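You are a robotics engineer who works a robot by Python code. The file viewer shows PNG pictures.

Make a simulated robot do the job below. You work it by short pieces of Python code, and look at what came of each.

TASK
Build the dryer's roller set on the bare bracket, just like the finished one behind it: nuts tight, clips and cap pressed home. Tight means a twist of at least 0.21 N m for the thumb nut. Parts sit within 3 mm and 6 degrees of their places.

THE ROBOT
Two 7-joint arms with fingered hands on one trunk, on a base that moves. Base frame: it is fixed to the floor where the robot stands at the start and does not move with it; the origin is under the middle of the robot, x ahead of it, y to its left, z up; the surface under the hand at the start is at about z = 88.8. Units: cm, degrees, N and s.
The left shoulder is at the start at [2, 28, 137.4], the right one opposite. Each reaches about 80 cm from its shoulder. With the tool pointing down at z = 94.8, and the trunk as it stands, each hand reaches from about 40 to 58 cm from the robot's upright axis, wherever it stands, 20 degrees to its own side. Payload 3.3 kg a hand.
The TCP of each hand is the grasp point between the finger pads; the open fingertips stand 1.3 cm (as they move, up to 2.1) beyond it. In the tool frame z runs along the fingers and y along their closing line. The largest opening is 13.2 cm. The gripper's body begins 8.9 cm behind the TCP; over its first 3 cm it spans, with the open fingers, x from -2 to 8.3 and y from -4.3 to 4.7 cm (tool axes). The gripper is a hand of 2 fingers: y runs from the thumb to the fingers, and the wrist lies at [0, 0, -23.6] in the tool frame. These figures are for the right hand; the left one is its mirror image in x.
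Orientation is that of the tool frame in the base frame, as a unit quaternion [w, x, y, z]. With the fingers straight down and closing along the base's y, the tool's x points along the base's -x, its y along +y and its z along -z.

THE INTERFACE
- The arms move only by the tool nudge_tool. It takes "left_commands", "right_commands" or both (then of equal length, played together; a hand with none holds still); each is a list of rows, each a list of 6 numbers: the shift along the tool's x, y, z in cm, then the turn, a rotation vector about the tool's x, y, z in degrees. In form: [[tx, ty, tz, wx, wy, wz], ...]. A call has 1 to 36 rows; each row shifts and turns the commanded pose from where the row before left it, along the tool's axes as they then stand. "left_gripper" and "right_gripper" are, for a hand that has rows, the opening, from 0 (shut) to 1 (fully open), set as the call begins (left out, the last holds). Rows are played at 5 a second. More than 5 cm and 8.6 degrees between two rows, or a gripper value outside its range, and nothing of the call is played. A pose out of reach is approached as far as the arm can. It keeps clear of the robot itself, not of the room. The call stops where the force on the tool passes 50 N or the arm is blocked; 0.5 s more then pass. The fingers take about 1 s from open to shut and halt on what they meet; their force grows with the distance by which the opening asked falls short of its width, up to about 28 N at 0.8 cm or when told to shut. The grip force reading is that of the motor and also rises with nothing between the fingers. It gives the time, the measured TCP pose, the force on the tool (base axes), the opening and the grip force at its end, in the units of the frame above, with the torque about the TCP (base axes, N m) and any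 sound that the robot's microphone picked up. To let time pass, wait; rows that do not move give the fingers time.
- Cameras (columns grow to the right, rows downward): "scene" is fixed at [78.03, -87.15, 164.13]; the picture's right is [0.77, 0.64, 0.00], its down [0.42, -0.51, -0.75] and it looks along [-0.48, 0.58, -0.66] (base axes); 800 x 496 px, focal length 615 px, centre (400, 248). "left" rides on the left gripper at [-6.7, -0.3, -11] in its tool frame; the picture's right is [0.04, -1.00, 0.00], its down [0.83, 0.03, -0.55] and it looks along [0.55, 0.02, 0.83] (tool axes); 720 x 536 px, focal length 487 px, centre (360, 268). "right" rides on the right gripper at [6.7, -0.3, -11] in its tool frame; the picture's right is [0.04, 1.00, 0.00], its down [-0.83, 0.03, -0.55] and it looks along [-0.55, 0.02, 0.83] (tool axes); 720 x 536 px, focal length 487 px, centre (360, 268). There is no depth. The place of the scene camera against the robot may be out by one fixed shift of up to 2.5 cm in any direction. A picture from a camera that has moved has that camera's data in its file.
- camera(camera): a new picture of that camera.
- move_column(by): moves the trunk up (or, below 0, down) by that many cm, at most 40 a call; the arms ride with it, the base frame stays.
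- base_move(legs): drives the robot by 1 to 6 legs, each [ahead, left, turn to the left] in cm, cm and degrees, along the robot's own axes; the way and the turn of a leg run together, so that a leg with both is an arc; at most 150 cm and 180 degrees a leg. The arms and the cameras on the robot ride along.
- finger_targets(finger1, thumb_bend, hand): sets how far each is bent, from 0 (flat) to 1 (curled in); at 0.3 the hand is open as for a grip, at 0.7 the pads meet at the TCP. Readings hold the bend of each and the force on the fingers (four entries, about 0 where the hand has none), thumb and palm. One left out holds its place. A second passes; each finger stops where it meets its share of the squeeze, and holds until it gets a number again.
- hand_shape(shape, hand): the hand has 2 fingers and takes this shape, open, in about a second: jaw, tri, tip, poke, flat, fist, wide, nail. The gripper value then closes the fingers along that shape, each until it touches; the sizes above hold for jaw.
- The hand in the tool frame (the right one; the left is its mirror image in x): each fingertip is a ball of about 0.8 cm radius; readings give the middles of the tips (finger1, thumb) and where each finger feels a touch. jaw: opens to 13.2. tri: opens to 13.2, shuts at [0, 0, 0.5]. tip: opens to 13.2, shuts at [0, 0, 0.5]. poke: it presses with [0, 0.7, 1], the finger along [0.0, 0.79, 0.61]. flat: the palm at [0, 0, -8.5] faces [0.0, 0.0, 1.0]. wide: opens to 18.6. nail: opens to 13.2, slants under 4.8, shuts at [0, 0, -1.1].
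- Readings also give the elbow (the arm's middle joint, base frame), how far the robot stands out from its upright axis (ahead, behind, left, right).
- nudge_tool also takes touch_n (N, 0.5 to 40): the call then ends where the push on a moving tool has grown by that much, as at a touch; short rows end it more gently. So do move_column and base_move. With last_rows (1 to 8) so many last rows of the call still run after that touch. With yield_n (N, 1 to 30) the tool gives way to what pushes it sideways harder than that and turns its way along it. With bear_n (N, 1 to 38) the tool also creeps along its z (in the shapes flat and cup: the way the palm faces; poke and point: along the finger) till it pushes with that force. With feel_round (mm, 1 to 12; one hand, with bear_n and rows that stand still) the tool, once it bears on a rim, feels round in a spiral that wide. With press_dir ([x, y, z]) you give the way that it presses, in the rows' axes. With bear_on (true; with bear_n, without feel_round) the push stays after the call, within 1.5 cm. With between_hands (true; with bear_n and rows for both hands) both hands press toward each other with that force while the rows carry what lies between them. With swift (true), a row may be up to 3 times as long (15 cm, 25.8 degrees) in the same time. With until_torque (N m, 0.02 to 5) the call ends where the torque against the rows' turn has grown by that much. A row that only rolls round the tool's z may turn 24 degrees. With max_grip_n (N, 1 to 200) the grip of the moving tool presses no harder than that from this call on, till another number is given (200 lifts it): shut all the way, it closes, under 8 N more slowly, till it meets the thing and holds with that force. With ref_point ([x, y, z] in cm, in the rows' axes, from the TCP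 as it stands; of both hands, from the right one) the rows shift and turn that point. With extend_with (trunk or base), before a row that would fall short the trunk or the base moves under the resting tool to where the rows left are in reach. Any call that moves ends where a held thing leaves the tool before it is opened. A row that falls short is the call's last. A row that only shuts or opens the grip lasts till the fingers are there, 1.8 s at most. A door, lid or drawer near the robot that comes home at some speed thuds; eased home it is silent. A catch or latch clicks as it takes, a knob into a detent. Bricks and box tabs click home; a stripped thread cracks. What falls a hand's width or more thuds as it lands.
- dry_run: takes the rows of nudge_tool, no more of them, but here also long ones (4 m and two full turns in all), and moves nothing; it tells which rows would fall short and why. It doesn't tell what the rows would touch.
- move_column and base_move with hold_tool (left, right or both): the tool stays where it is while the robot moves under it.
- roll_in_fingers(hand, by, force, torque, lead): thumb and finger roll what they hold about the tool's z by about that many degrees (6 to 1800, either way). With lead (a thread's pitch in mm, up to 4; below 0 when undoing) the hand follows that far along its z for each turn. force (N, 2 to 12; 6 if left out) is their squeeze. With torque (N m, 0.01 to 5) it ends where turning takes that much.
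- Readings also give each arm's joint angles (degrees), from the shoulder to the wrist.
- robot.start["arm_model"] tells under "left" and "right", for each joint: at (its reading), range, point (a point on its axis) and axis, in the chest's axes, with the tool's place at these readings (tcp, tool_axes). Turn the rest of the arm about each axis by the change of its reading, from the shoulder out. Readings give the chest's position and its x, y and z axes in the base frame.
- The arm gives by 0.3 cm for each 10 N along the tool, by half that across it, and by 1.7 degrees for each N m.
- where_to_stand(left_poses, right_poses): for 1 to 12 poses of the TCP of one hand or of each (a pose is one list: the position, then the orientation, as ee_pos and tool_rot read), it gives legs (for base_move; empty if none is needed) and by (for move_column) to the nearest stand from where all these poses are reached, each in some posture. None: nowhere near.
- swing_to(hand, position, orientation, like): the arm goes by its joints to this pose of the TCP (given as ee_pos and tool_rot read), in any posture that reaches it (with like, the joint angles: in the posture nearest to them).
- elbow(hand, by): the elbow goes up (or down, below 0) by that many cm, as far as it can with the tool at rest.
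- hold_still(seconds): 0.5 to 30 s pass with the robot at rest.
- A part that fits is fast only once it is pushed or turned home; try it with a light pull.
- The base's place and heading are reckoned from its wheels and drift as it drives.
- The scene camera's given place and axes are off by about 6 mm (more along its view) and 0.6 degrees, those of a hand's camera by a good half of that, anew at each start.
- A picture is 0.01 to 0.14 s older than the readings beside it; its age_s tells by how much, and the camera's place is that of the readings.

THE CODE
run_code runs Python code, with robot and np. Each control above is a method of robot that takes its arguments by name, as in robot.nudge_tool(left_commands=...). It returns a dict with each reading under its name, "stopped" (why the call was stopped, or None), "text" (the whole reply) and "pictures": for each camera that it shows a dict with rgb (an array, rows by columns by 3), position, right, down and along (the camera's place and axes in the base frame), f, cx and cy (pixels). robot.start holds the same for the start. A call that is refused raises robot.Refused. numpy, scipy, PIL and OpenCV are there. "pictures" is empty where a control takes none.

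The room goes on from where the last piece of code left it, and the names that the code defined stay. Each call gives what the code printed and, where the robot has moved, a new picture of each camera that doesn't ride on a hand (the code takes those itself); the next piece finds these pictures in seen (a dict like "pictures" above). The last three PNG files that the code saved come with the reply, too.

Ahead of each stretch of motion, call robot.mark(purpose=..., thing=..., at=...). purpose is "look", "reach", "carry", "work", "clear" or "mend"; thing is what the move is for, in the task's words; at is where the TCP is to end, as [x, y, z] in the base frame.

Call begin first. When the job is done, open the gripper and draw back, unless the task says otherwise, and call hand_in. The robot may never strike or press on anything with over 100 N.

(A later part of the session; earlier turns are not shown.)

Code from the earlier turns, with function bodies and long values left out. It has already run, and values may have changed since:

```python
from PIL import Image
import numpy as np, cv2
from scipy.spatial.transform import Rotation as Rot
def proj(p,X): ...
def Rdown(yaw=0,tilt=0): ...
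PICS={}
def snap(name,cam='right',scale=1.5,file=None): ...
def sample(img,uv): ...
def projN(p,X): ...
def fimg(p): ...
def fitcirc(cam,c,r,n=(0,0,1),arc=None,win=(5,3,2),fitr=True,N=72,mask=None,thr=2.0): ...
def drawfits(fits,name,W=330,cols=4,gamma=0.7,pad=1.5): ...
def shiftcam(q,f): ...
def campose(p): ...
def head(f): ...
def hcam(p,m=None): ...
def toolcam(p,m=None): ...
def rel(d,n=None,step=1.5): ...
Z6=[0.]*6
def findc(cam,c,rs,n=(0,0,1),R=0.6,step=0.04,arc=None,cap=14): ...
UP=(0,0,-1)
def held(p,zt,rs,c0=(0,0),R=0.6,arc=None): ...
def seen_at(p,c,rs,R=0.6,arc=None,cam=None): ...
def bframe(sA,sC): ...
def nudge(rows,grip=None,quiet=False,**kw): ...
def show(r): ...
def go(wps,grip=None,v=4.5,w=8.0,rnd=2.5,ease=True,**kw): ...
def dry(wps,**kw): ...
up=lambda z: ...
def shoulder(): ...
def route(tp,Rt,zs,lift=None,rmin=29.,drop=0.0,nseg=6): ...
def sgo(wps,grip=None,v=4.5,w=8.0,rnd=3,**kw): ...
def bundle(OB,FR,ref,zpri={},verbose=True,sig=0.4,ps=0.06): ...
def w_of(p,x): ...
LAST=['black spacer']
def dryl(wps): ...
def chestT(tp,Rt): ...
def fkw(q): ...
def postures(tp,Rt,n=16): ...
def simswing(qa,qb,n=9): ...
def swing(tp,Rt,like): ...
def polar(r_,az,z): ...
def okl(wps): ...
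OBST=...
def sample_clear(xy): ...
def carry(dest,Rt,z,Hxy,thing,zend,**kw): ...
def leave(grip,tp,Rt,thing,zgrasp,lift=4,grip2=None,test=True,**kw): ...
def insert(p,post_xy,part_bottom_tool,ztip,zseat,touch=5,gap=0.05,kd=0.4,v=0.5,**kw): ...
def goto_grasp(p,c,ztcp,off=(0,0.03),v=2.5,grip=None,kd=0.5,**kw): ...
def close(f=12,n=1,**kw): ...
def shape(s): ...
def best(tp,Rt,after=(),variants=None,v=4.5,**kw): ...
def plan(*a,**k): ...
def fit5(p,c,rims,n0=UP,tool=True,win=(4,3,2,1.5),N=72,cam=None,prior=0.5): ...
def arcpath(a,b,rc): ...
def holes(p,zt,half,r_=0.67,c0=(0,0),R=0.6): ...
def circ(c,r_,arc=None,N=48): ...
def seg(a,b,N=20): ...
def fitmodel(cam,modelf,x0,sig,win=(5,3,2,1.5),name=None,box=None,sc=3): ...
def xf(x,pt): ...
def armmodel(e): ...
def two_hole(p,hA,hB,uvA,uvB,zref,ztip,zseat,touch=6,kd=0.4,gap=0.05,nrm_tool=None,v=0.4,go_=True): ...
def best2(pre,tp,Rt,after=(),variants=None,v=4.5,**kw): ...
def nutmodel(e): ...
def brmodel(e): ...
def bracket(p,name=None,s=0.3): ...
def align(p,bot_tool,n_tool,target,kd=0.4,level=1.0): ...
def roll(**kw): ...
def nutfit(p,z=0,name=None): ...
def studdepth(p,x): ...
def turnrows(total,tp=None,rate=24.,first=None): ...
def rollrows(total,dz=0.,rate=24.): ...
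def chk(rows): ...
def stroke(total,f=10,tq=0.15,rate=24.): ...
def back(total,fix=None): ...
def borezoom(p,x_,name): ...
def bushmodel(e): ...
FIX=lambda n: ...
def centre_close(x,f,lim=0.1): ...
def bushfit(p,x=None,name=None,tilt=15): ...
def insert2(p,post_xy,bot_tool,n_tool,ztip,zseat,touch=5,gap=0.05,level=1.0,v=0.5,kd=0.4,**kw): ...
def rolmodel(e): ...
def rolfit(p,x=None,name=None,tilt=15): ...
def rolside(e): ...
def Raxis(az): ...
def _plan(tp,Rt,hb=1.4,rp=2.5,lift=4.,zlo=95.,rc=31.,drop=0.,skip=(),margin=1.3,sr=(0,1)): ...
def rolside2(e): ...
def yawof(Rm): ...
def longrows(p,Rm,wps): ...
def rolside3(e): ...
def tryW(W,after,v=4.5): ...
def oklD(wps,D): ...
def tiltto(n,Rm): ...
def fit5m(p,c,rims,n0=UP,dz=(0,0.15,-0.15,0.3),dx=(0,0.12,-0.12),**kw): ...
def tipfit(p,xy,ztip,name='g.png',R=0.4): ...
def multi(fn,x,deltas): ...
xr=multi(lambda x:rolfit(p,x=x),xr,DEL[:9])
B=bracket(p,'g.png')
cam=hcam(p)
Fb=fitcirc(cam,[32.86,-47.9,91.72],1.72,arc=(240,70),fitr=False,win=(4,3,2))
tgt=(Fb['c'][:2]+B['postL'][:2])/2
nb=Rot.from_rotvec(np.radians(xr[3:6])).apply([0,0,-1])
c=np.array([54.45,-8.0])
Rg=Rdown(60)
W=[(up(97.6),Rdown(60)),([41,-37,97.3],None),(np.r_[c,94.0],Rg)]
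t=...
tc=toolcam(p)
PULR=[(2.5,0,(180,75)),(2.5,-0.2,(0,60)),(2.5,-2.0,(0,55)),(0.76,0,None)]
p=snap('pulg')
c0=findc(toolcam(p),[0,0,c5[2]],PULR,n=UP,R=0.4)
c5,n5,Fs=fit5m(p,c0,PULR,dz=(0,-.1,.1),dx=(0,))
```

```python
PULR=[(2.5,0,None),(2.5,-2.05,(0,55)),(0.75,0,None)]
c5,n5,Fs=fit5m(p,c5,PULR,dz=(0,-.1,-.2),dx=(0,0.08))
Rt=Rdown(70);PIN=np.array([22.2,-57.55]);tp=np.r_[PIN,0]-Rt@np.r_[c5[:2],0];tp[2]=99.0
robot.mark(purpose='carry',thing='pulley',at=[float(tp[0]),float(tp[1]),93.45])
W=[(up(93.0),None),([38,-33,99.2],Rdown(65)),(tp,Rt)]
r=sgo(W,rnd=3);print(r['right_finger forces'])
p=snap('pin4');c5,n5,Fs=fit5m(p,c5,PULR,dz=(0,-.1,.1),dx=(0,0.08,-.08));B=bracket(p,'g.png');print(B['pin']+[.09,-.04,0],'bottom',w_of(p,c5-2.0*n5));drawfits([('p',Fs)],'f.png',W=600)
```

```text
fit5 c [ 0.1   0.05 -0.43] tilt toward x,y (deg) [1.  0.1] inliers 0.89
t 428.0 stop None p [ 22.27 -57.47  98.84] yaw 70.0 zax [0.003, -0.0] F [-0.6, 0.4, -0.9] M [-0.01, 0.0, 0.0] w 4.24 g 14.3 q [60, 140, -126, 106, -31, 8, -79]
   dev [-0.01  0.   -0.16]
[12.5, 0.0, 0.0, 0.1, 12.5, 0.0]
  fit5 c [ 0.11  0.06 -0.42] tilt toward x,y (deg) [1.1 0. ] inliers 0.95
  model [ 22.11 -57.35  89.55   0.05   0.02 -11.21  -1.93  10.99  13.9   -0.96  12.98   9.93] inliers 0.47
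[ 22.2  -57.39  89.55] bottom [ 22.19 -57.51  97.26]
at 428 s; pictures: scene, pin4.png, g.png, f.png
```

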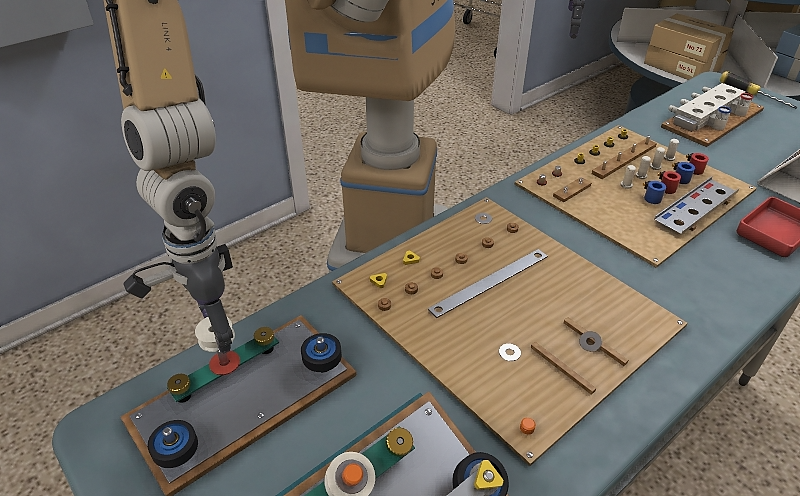

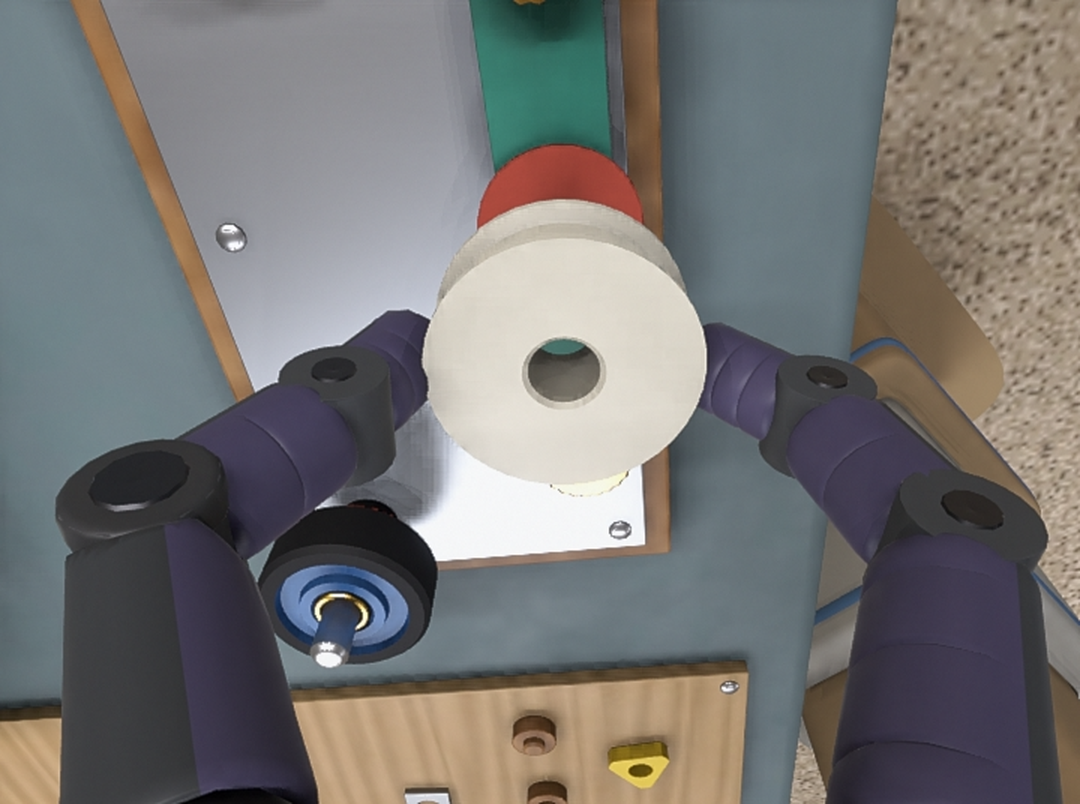

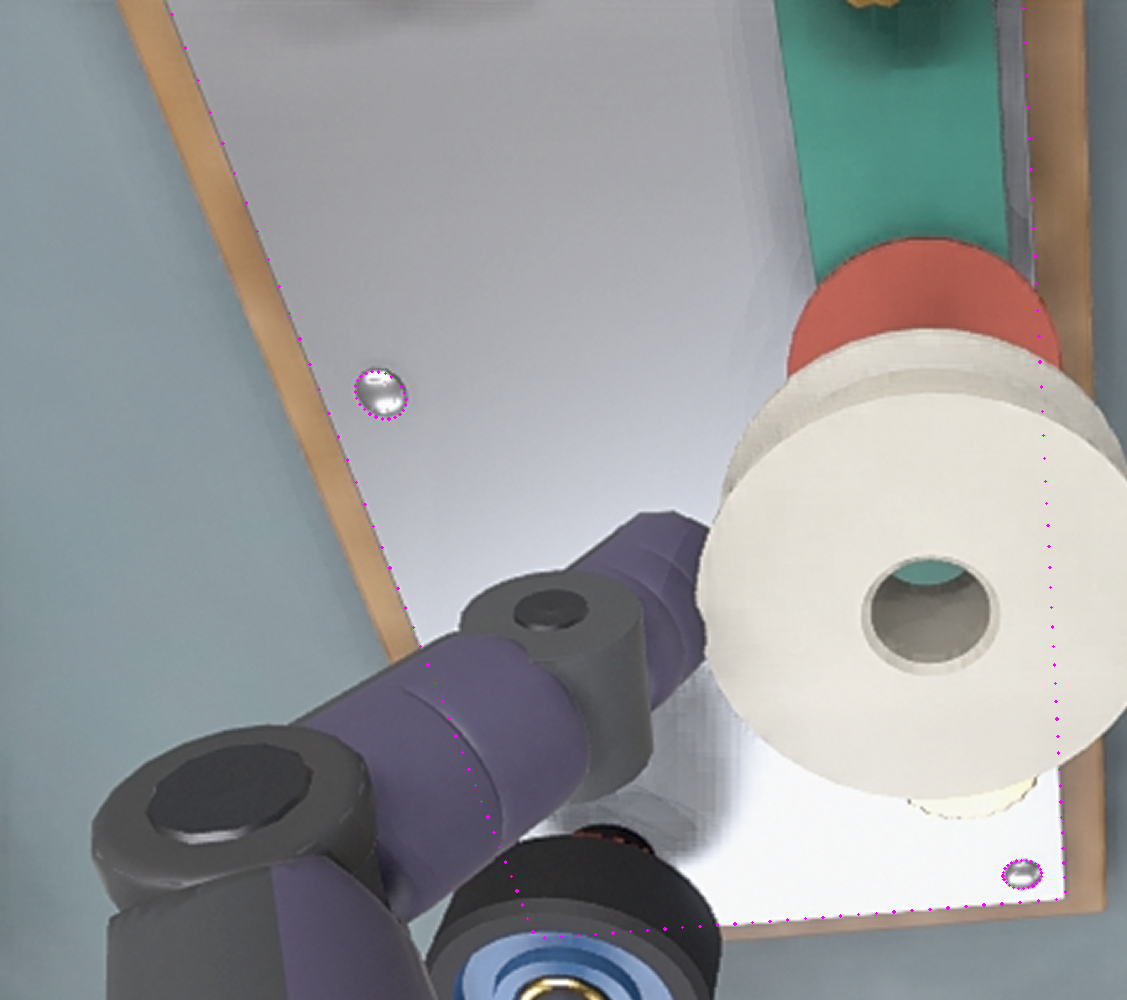

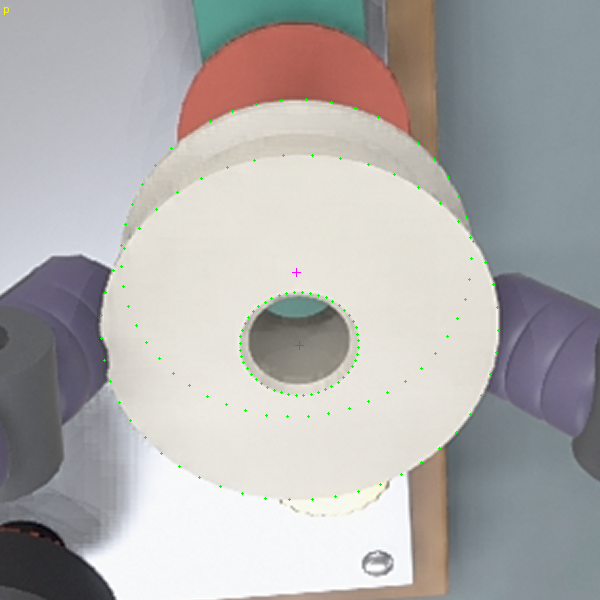

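```python
cam=hcam(p);Fb=fitcirc(cam,[22.2,-57.4,91.7],2.2,arc=(250,65),fitr=False,win=(4,3,2));print(Fb['c'],Fb['n'])
tgt=B['pin'][:2]+[.09,-.04]
r=insert2(p,tgt,c5-2.0*n5,n5,94.95,91.8,touch=5,gap=0.05,v=0.5,level=0.5)
p=snap('pin5');print(w_of(p,c5-2.0*n5))
```

```text
[ 22.2  -57.38  91.7 ] 0.9259259259259259
  align shift [ 0.02  0.14 -1.81] turn [-0.5  0.3  0. ]
t 431.1 stop stopped in row 11 (right hand): the force on the tool changed by as much as was asked; the commanded pose now lies on the row's line, as far along as the tool got p [ 22.23 -57.42  93.32] yaw 70.0 zax [-0.004, -0.005] F [0.9, -1.3, 0.6] M [0.01, -0.03, 0.0] w 4.27 g 14.1 q [70, 134, -138, 100, -27, 4, -80]
   >> stopped in row 11 (right hand): the force on the tool changed by as much as was asked; the commanded pose now lies on the row's line, as far along as the tool got
   dev [-0.06 -0.09 -0.19]
[ 22.14 -57.47  91.74]
at 431 s; pictures: scene, pin5.png
```

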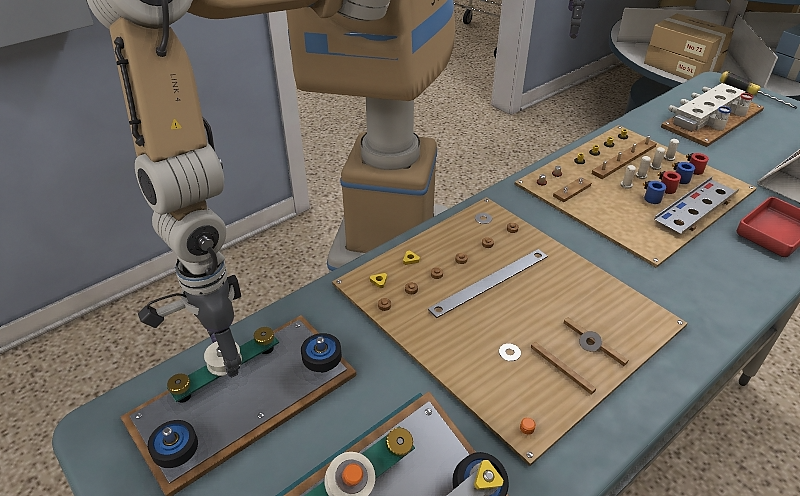

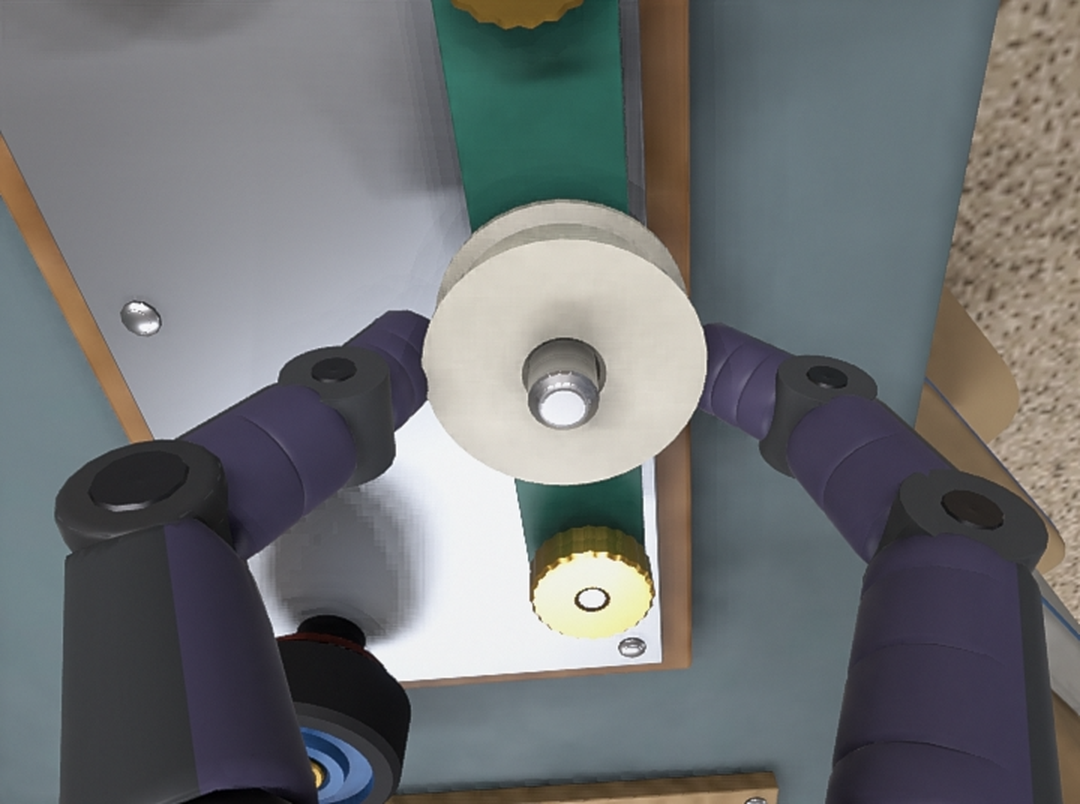

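```python
ims=[]
for k in ('sp4h','nutBh','armh','rolBh','pL3'):
    cam=hcam(PICS[k]);uv=proj(cam,[61.4,-18,89.3]);d=np.linalg.norm(cam['position']-[61.4,-18,89.3]);h=487*4/d;print(k,uv,d)
    ims.append(Image.fromarray(PICS[k]['rgb']).transform((500,500),Image.EXTENT,(uv[0]-h,uv[1]-h,uv[0]+h,uv[1]+h),Image.BICUBIC))
out=Image.new('RGB',(1500,1000))
for i,im in enumerate(ims): out.paste(im,((i%3)*500,(i//3)*500))
out.save('f.png')
```

```text
sp4h [407.02  55.3 ] 16.725263062830383
nutBh [464.41 408.24] 26.193706481849503
armh [241.62 446.39] 32.18627040543021
rolBh [141.57 -91.26] 17.339323607992814
pL3 [ 62.79 547.86] 50.84891851140505
at 431 s; pictures: f.png
```

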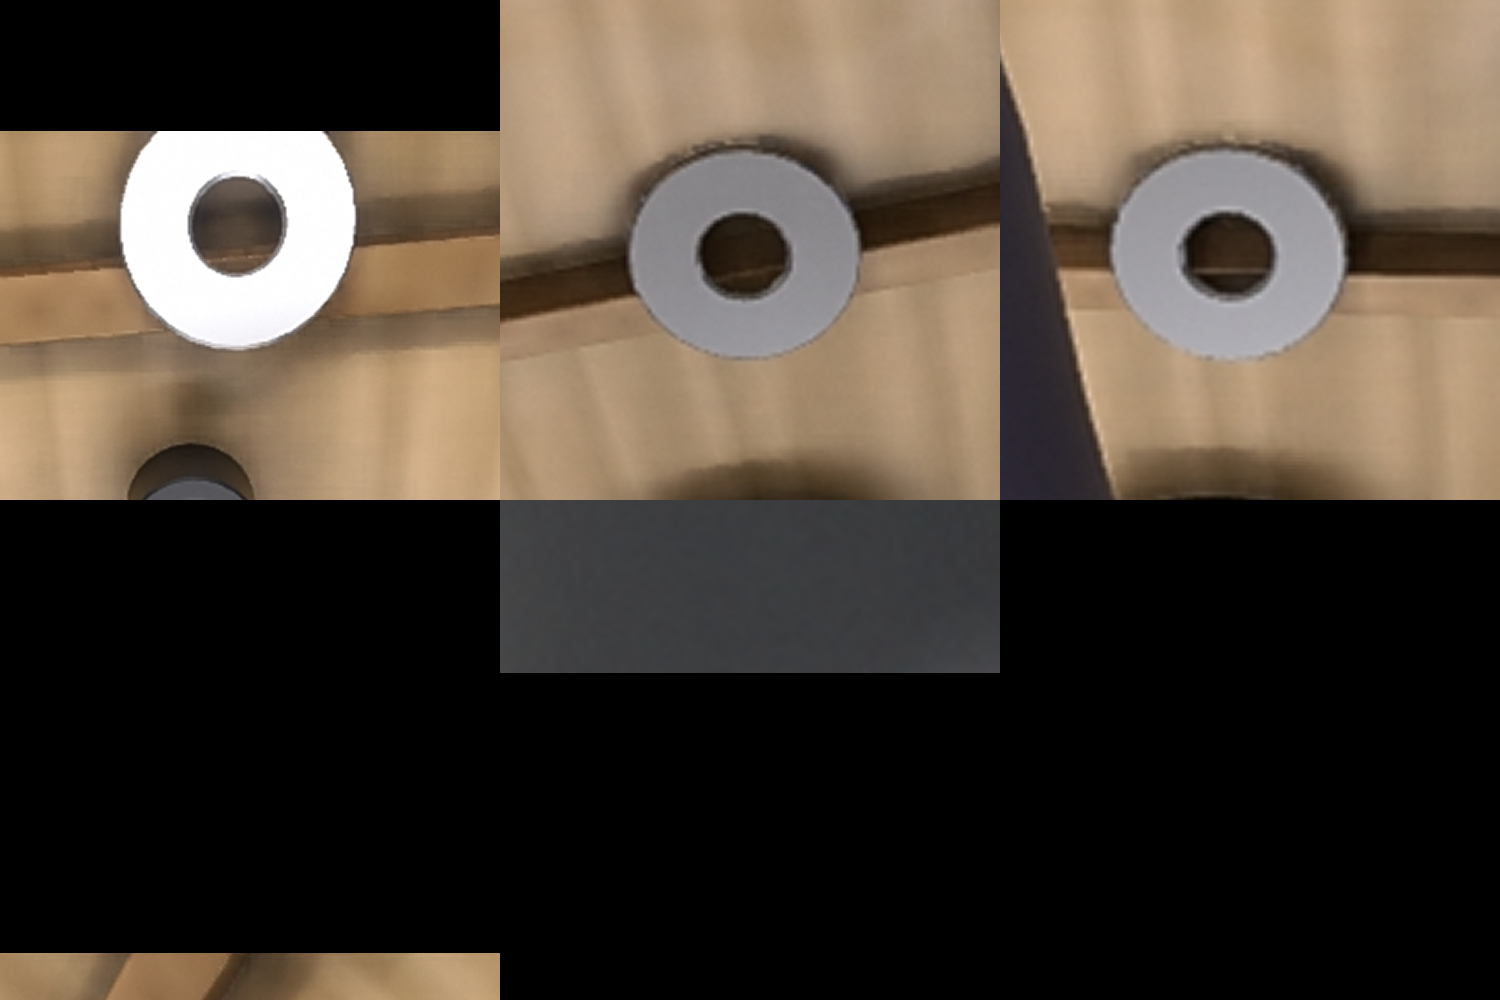

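```python
n0=np.array([np.sin(np.radians(22))*np.cos(np.radians(-101)),np.sin(np.radians(22))*np.sin(np.radians(-101)),np.cos(np.radians(22))])
SW=[(1.66,0,None),(0.67,0,None)];FF=[]
for k in ('sp4h','nutBh','armh'):
    cam=hcam(PICS[k]);c0=findc(cam,[61.4,-18,89.55],SW,n=n0,R=0.7)
    c_,n_,Fs=fit5m(PICS[k],c0,SW,n0=n0,tool=False,dz=(0,),dx=(0,),win=(3,2,1.5));FF.append((k,Fs))
# flat ones, for size
for k,c0 in(('red2e',[31.1,-2.1,89.0]),('red2h2',[31.1,-2.1,89.0]),('bushAg',[31.1,-2.1,89.0]),('bushAh',[31.1,-2.1,89.0])):
    F=seen_at(PICS[k],c0,[(1.66,0,None),(0.66,0,None)]);print(k,[(f['c'],round(f['r'],3)) for f in F]);FF.append((k,F))
drawfits(FF,'f.png',W=400)
```

```text
fit5 c [ 61.51 -18.41  89.55] tilt toward x,y (deg) [ -3.2 -17.3] inliers 0.55
  fit5 c [ 61.43 -18.33  89.64] tilt toward x,y (deg) [ -4.5 -20.9] inliers 0.97
  fit5 c [ 61.59 -18.25  89.55] tilt toward x,y (deg) [ -5.4 -21.5] inliers 0.98
red2e [(array([31.21, -2.23, 89.  ]), np.float64(1.644)), (array([31.18, -2.29, 89.  ]), np.float64(0.646))]
red2h2 [(array([31.06, -2.34, 89.  ]), np.float64(1.638)), (array([31.05, -2.34, 89.  ]), np.float64(0.696))]
bushAg [(array([31.19, -1.83, 89.  ]), np.float64(1.652)), (array([31.19, -1.82, 89.  ]), np.float64(0.701))]
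bushAh [(array([31.14, -2.09, 89.  ]), np.float64(1.651)), (array([31.14, -2.09, 89.  ]), np.float64(0.689))]
at 431 s; pictures: f.png
```

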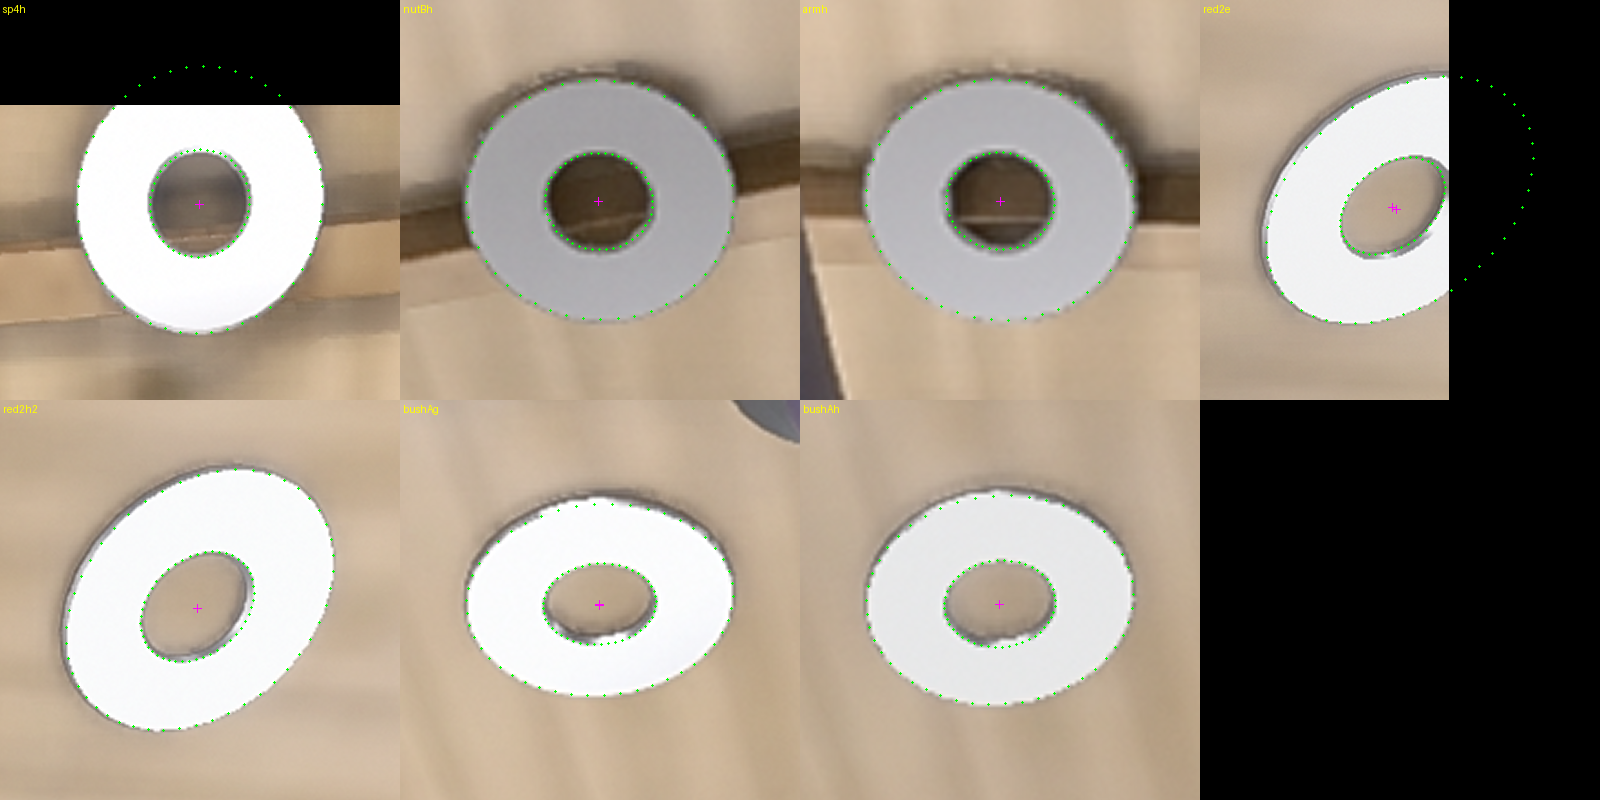

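```python
OBST['pin']=[22.2,-57.5,2.5,94.95];OBST.pop('pulley',None)
nw=np.array([-0.078,-0.36,0]);nw[2]=np.sqrt(1-nw@nw);cw3=np.array([61.5,-18.33,89.58])
Rg=tiltto(nw,Rdown(78));tg=cw3-0.42*nw;hv=tg+3.6*nw
W=[(up(98.2),Rdown(70)),([37,-38,98.2],Rdown(72)),([52,-26,95],tiltto(nw+[0,0,0.6],Rdown(76))),(hv,Rg)]
t=okl(W+[(tg,None),(tg+[0,0,3],None),([50,-26,94],Rdown(75)),([37,-38,97.5],Rdown(70)),([22.2,-57.6,97],Rdown(70)),([22.2,-57.6,93.5],None)]);print(t,shoulder());assert t=='ok'
robot.mark(purpose='clear',thing='pulley',at=[float(a) for a in up(98.2)])
nudge([Z6],0.5,quiet=True)
robot.mark(purpose='reach',thing='steel washer',at=[float(a) for a in tg]);LAST[0]='steel washer'
r=sgo(W,rnd=2.5)
r=shape('nail')
p=snap('w3h');Rt=hcam(p) and p['Rt']
SW=[(1.65,0,None),(0.69,0,None)]
c0=findc(toolcam(p),Rt.T@(cw3-p['tcp'][0]),SW,n=UP,R=0.7);c5,n5,Fs=fit5m(p,c0,SW,dz=(0,.15,-.15),dx=(0,),win=(3,2,1.5));drawfits([('w',Fs)],'f.png',W=700,pad=2);print(w_of(p,c5),Rt@n5)
```

```text
ok [ 19.48 -22.73 137.15]
t 436.2 stop None p [ 61.32 -19.62  92.45] yaw 77.6 zax [0.082, 0.356] F [-0.3, 0.4, -0.2] M [0.01, -0.01, 0.01] w 6.59 g 0.1 q [62, 67, -90, 79, -46, 8, -38]
   dev [ 0.07 -0.15 -0.09]
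t 437.1 stop None p [ 61.31 -19.62  92.46] yaw 77.6 zax [0.082, 0.356] F [-0.1, -1.1, 0.6] M [0.01, -0.01, -0.01] w 13.07 g 0.0 q [62, 67, -90, 79, -46, 8, -38]
   tips [[0.03, 7.29, 0.48], [0.03, -7.32, 0.62]]
  fit5 c [0.08 0.07 2.73] tilt toward x,y (deg) [ 0.4 -1.8] inliers 0.85
[ 61.44 -18.7   89.89] [-0.05 -0.37  0.93]
at 437 s; pictures: scene, w3h.png, f.png
```

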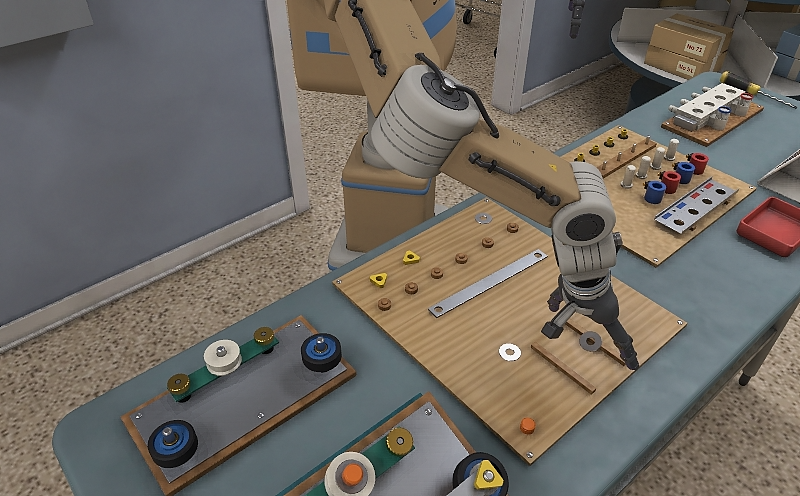

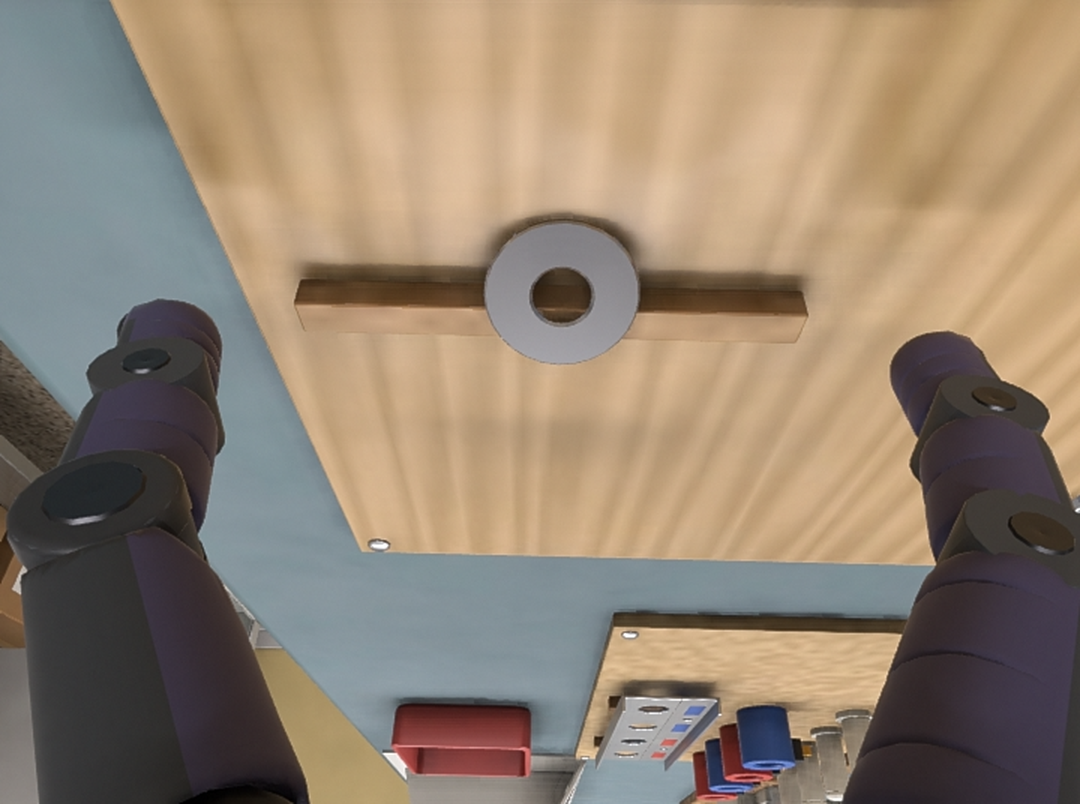

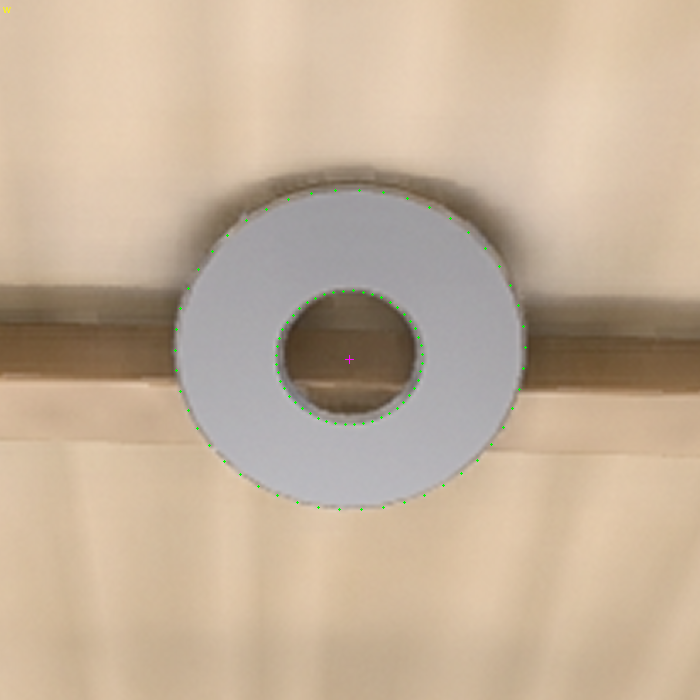

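```python
r=nudge([[-0.05,0.05,0.25,0,0,0]]+[[-0.01,0.01,0.4,0,0,0]]*4+[[0,0,0.3,0,0,0],[0,0,0.15,0,0,0],Z6],grip=0.30)
print(r['right_fingertips'])
p=snap('w3d');c0=findc(toolcam(p),[0,0,0.6],SW,n=UP,R=0.5);c5,n5,Fs=fit5m(p,c0,SW,dz=(0,.15,-.15),dx=(0,),win=(4,3,2,1.5),prior=1);drawfits([('w',Fs)],'f.png',W=700,pad=2);print(w_of(p,c5),p['Rt']@n5)
```

```text
t 439.2 stop None p [ 61.25 -18.72  90.36] yaw 77.6 zax [0.082, 0.356] F [0.7, -0.5, -1.3] M [-0.02, 0.0, 0.01] w 4.33 g 0.1 q [60, 64, -90, 76, -43, 8, -39]
   dev [-0.13 -0.14 -0.05]
[[-0.01, 2.56, -1.12], [-0.03, -3.18, -0.87]]
  fit5 c [ 0.09 -0.11  0.7 ] tilt toward x,y (deg) [-0.7 -1. ] inliers 0.82
[ 61.39 -18.58  89.67] [-0.06 -0.35  0.94]
at 439 s; pictures: scene, w3d.png, f.png
```

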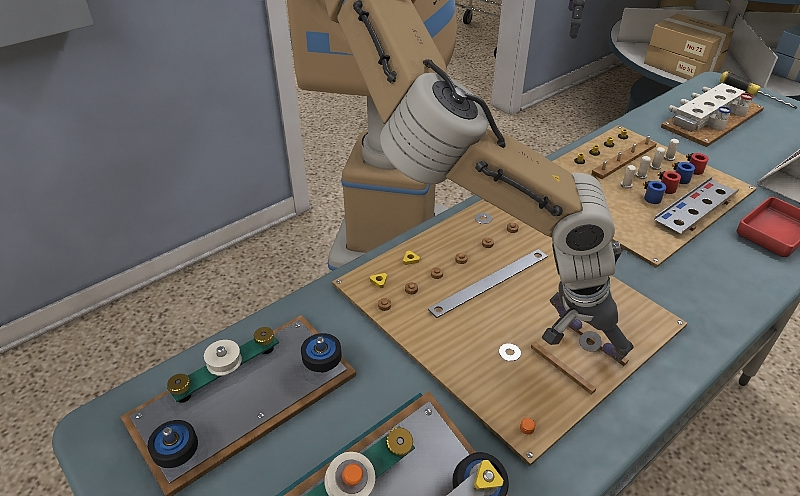

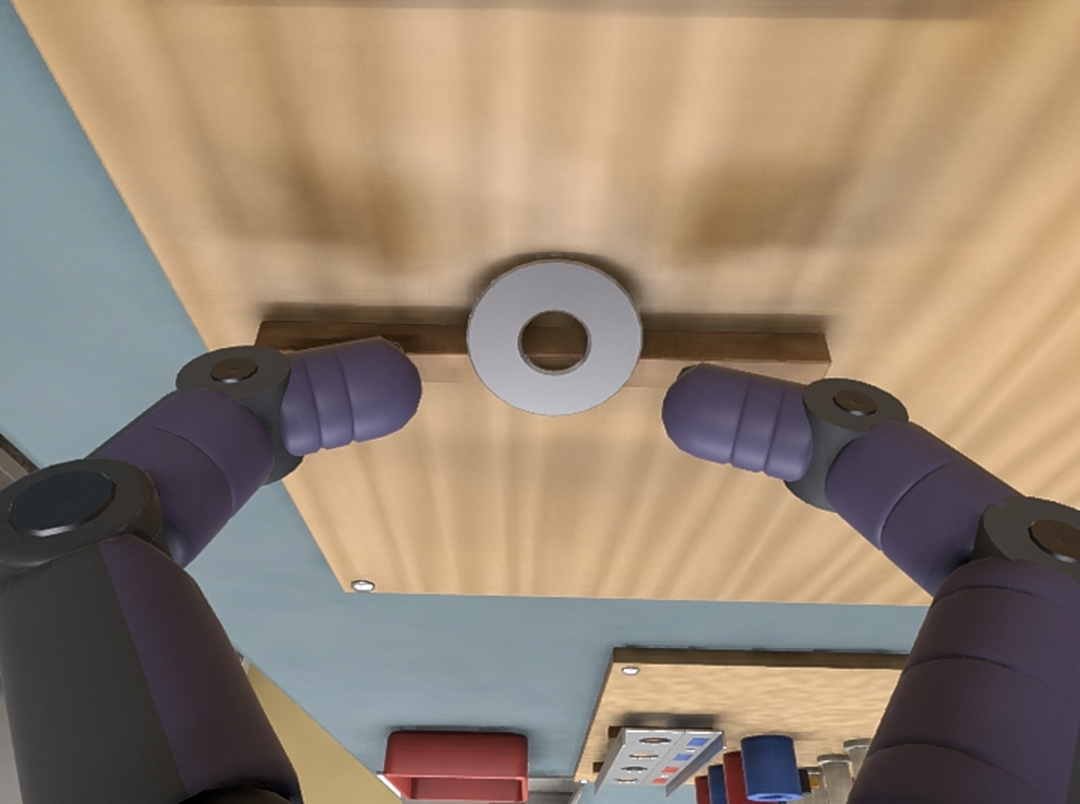

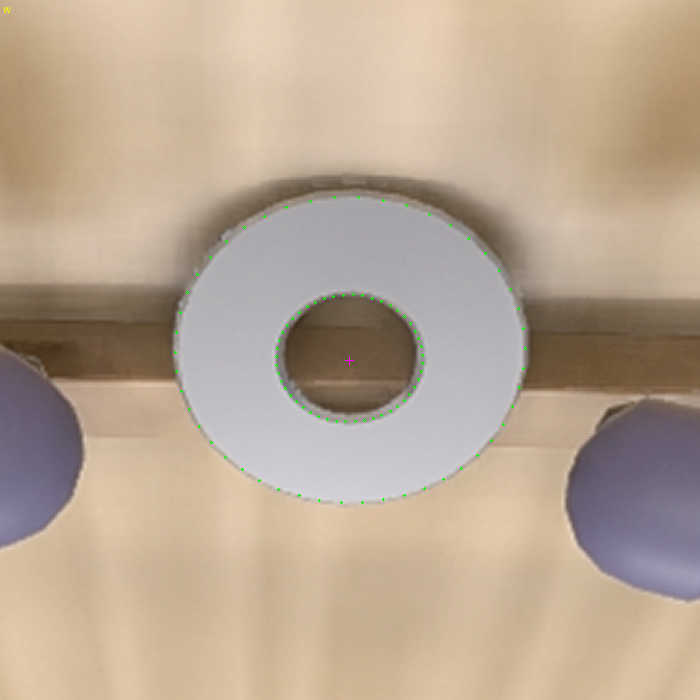

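```python
r=nudge([[0.13,-0.04,0.3,0,0,0],[0,0,0.25,0,0,0]]+[[0,0,0.12,0,0,0]]*7,touch_n=2.0)
print(r['right_fingertips'],r['right_finger forces'])
p=snap('w3e');c0=findc(toolcam(p),[0,0,-0.3],SW,n=UP,R=0.5);c5,n5,Fs=fit5m(p,c0,SW,dz=(0,.15,-.15),dx=(0,),win=(4,3,2,1.5),prior=1);drawfits([('w',Fs)],'f.png',W=700,pad=2);print(w_of(p,c5),p['Rt']@n5)
```

```text
t 441.4 stop None p [ 61.52 -18.37  89.29] yaw 77.6 zax [0.082, 0.356] F [-0.2, 0.0, 0.3] M [0.01, 0.02, 0.01] w 3.99 g 0.1 q [59, 62, -91, 73, -42, 8, -40]
   dev [ 0.05 -0.12  0.23]
[[-0.01, 2.81, -1.1], [0.03, -2.91, -1.05]] [0.7, 0.0, 0.1, 0.0, 0.0, 0.0]
  fit5 c [-0.12 -0.03 -0.4 ] tilt toward x,y (deg) [ 1.1 -0.6] inliers 0.94
[ 61.55 -18.41  89.7 ] [-0.07 -0.38  0.92]
at 441 s; pictures: scene, w3e.png, f.png
```

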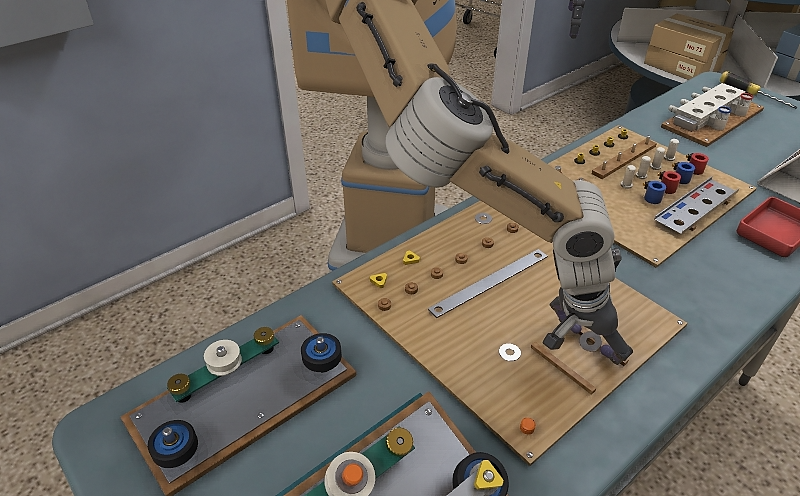

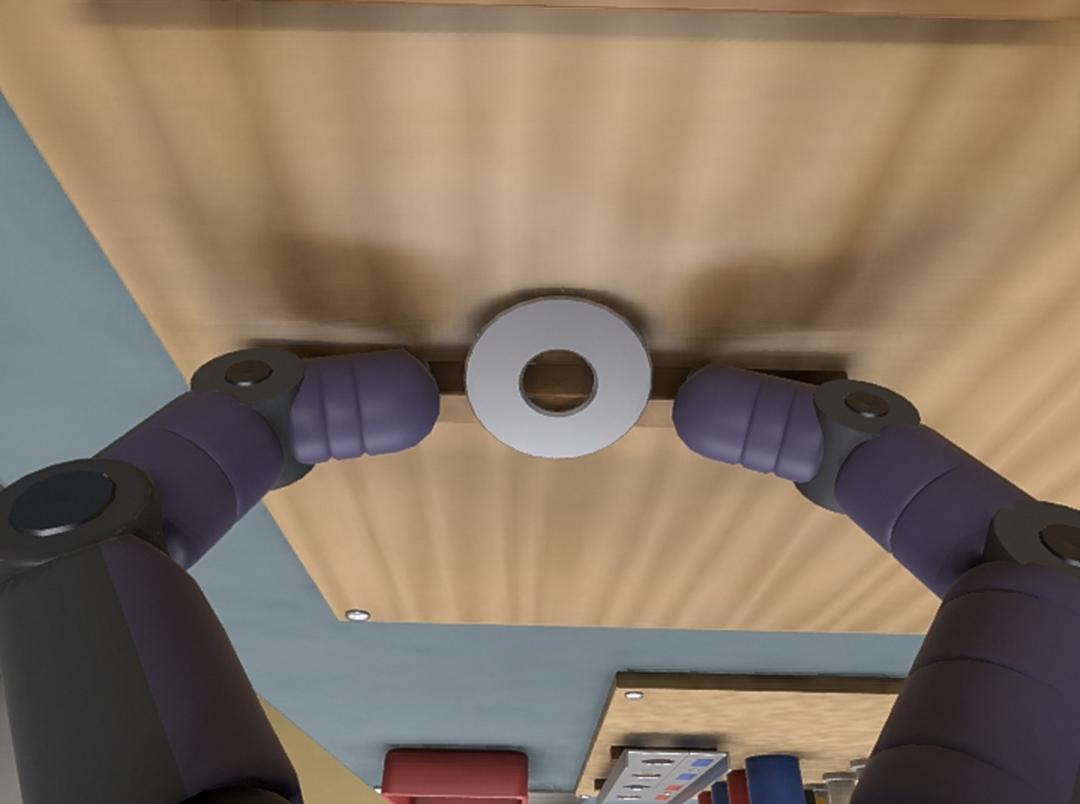

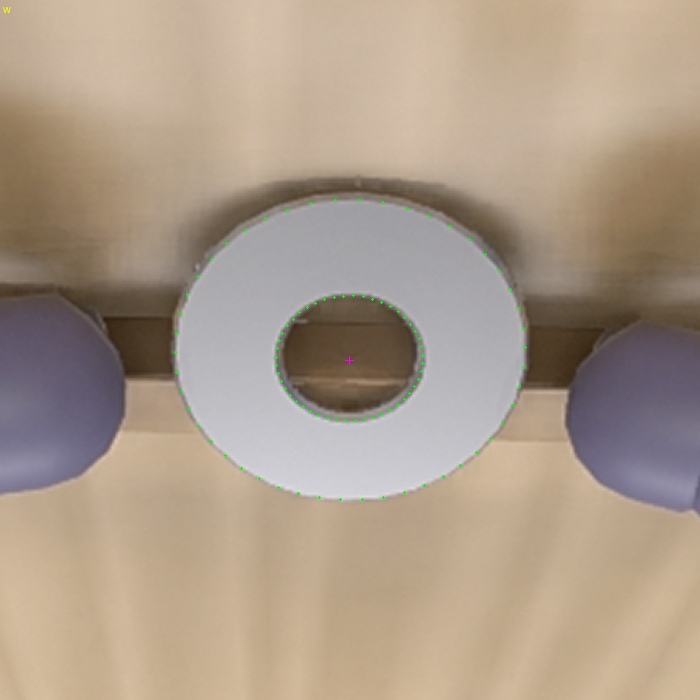

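```python
r=nudge([[-0.04,0,0.06,0,0,0],Z6],bear_n=3)
r=nudge([Z6]*3,grip=0,max_grip_n=5,bear_n=3)
print(r['right_fingertips'],r['right_finger forces'])
p=snap('w3g');c5,n5,Fs=fit5m(p,c5,SW,dz=(0,.15,-.15),dx=(0,.1,-.1),win=(4,3,2,1.5),prior=1);drawfits([('w',Fs)],'f.png',W=700,pad=2)
```

```text
t 442.3 stop None p [ 61.56 -18.34  89.25] yaw 77.7 zax [0.079, 0.356] F [-1.2, -1.6, 2.7] M [0.01, 0.02, 0.05] w 4.0 g 0.0 q [59, 62, -91, 72, -42, 8, -40]
   dev [ 0.06 -0.12  0.18]
t 443.5 stop None p [ 61.33 -18.23  89.13] yaw 77.6 zax [0.082, 0.356] F [-0.5, -1.3, 2.4] M [-0.01, 0.04, -0.01] w 2.68 g 5.5 q [59, 62, -91, 73, -42, 8, -40]
   dev [-0.23  0.11 -0.12]
[[0.01, 1.96, -1.24], [-0.07, -2.3, -1.2]] [5.0, 0.1, 0.0, 0.1, 4.1, 0.0]
  fit5 c [-0.05 -0.17 -0.54] tilt toward x,y (deg) [ 0.8 -0.4] inliers 0.75
at 444 s; pictures: scene, w3g.png, f.png
```

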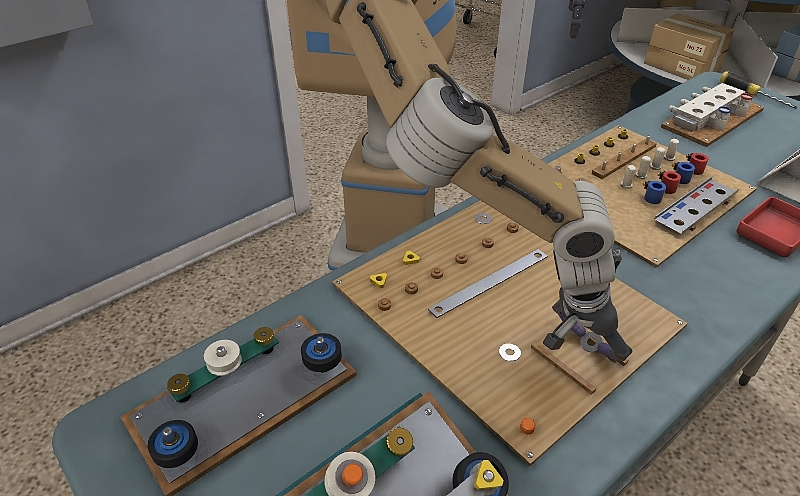

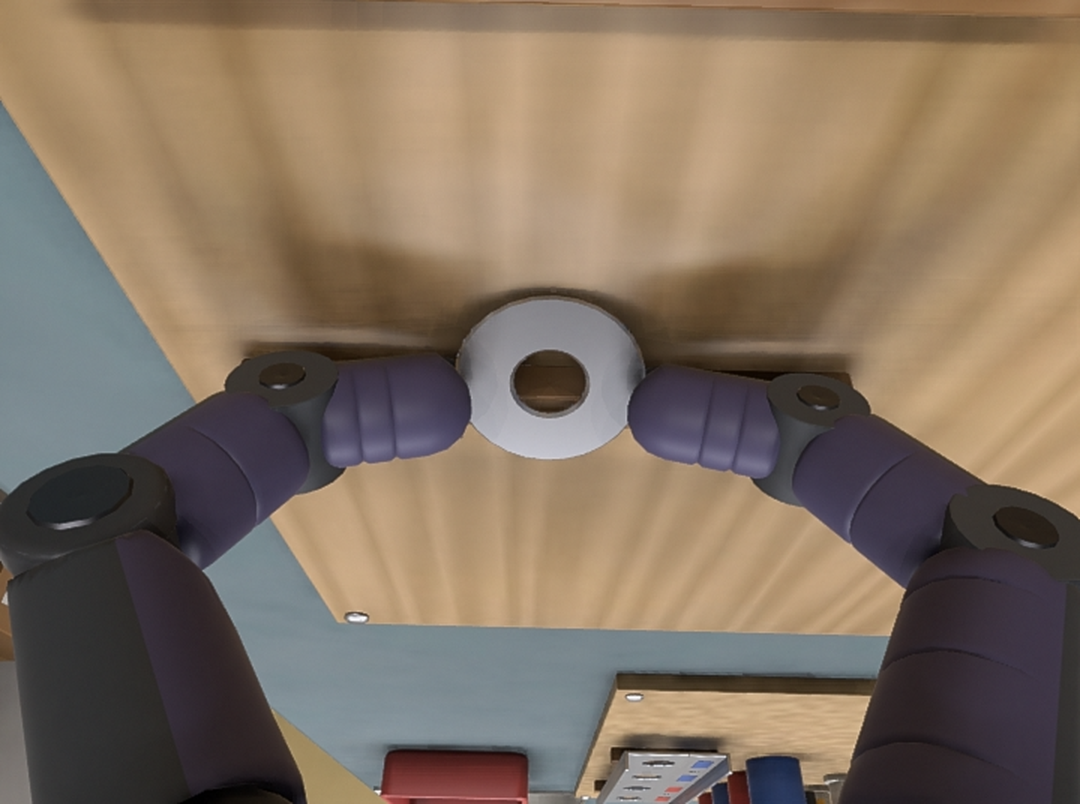

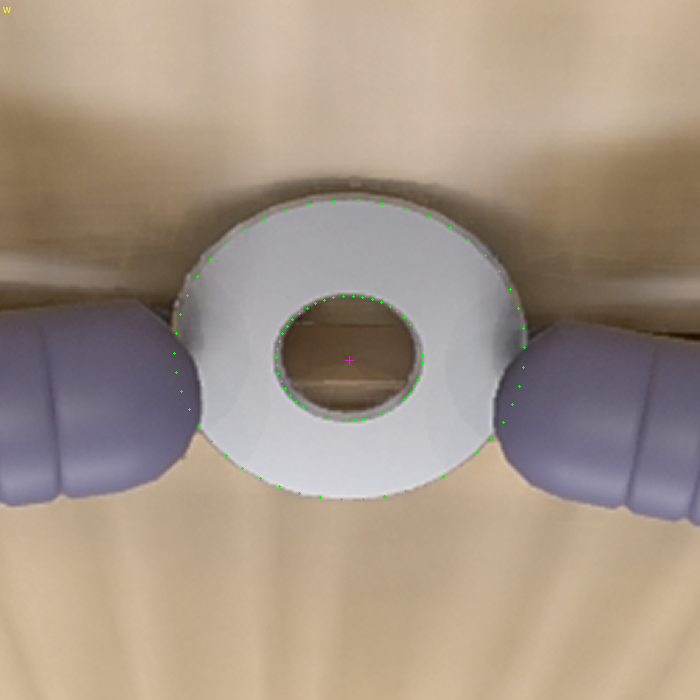

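```python
robot.mark(purpose='carry',thing='steel washer',at=[22.2,-57.5,93.7]);LAST[0]='steel washer'
r=nudge([[0,0,-0.3,0,0,0],[0,0,-0.6,0,0,0],[0,0,-0.8,0,0,0],[0,0,-0.6,0,0,0]])
print(r['right_fingertips'],r['right_finger forces'])
p=snap('w3l');c5,n5,Fs=fit5m(p,c5,SW,dz=(0,.15,.3),dx=(0,.1,-.1),win=(4,3,2,1.5),prior=1);drawfits([('w',Fs)],'f.png',W=700,pad=2)
```

```text
t 444.7 stop None p [ 61.39 -19.1   91.34] yaw 77.6 zax [0.083, 0.354] F [0.0, 0.3, -0.9] M [-0.03, 0.02, 0.03] w 2.52 g 5.2 q [61, 65, -90, 77, -45, 7, -39]
   dev [ 0.25 -0.05  0.07]
[[0.01, 1.97, -1.13], [0.02, -2.25, -1.12]] [4.6, 0.0, 0.0, 0.1, 4.6, 0.0]
  fit5 c [ 0.07 -0.14 -0.63] tilt toward x,y (deg) [-1.1  0.3] inliers 0.78
at 445 s; pictures: scene, w3l.png, f.png
```

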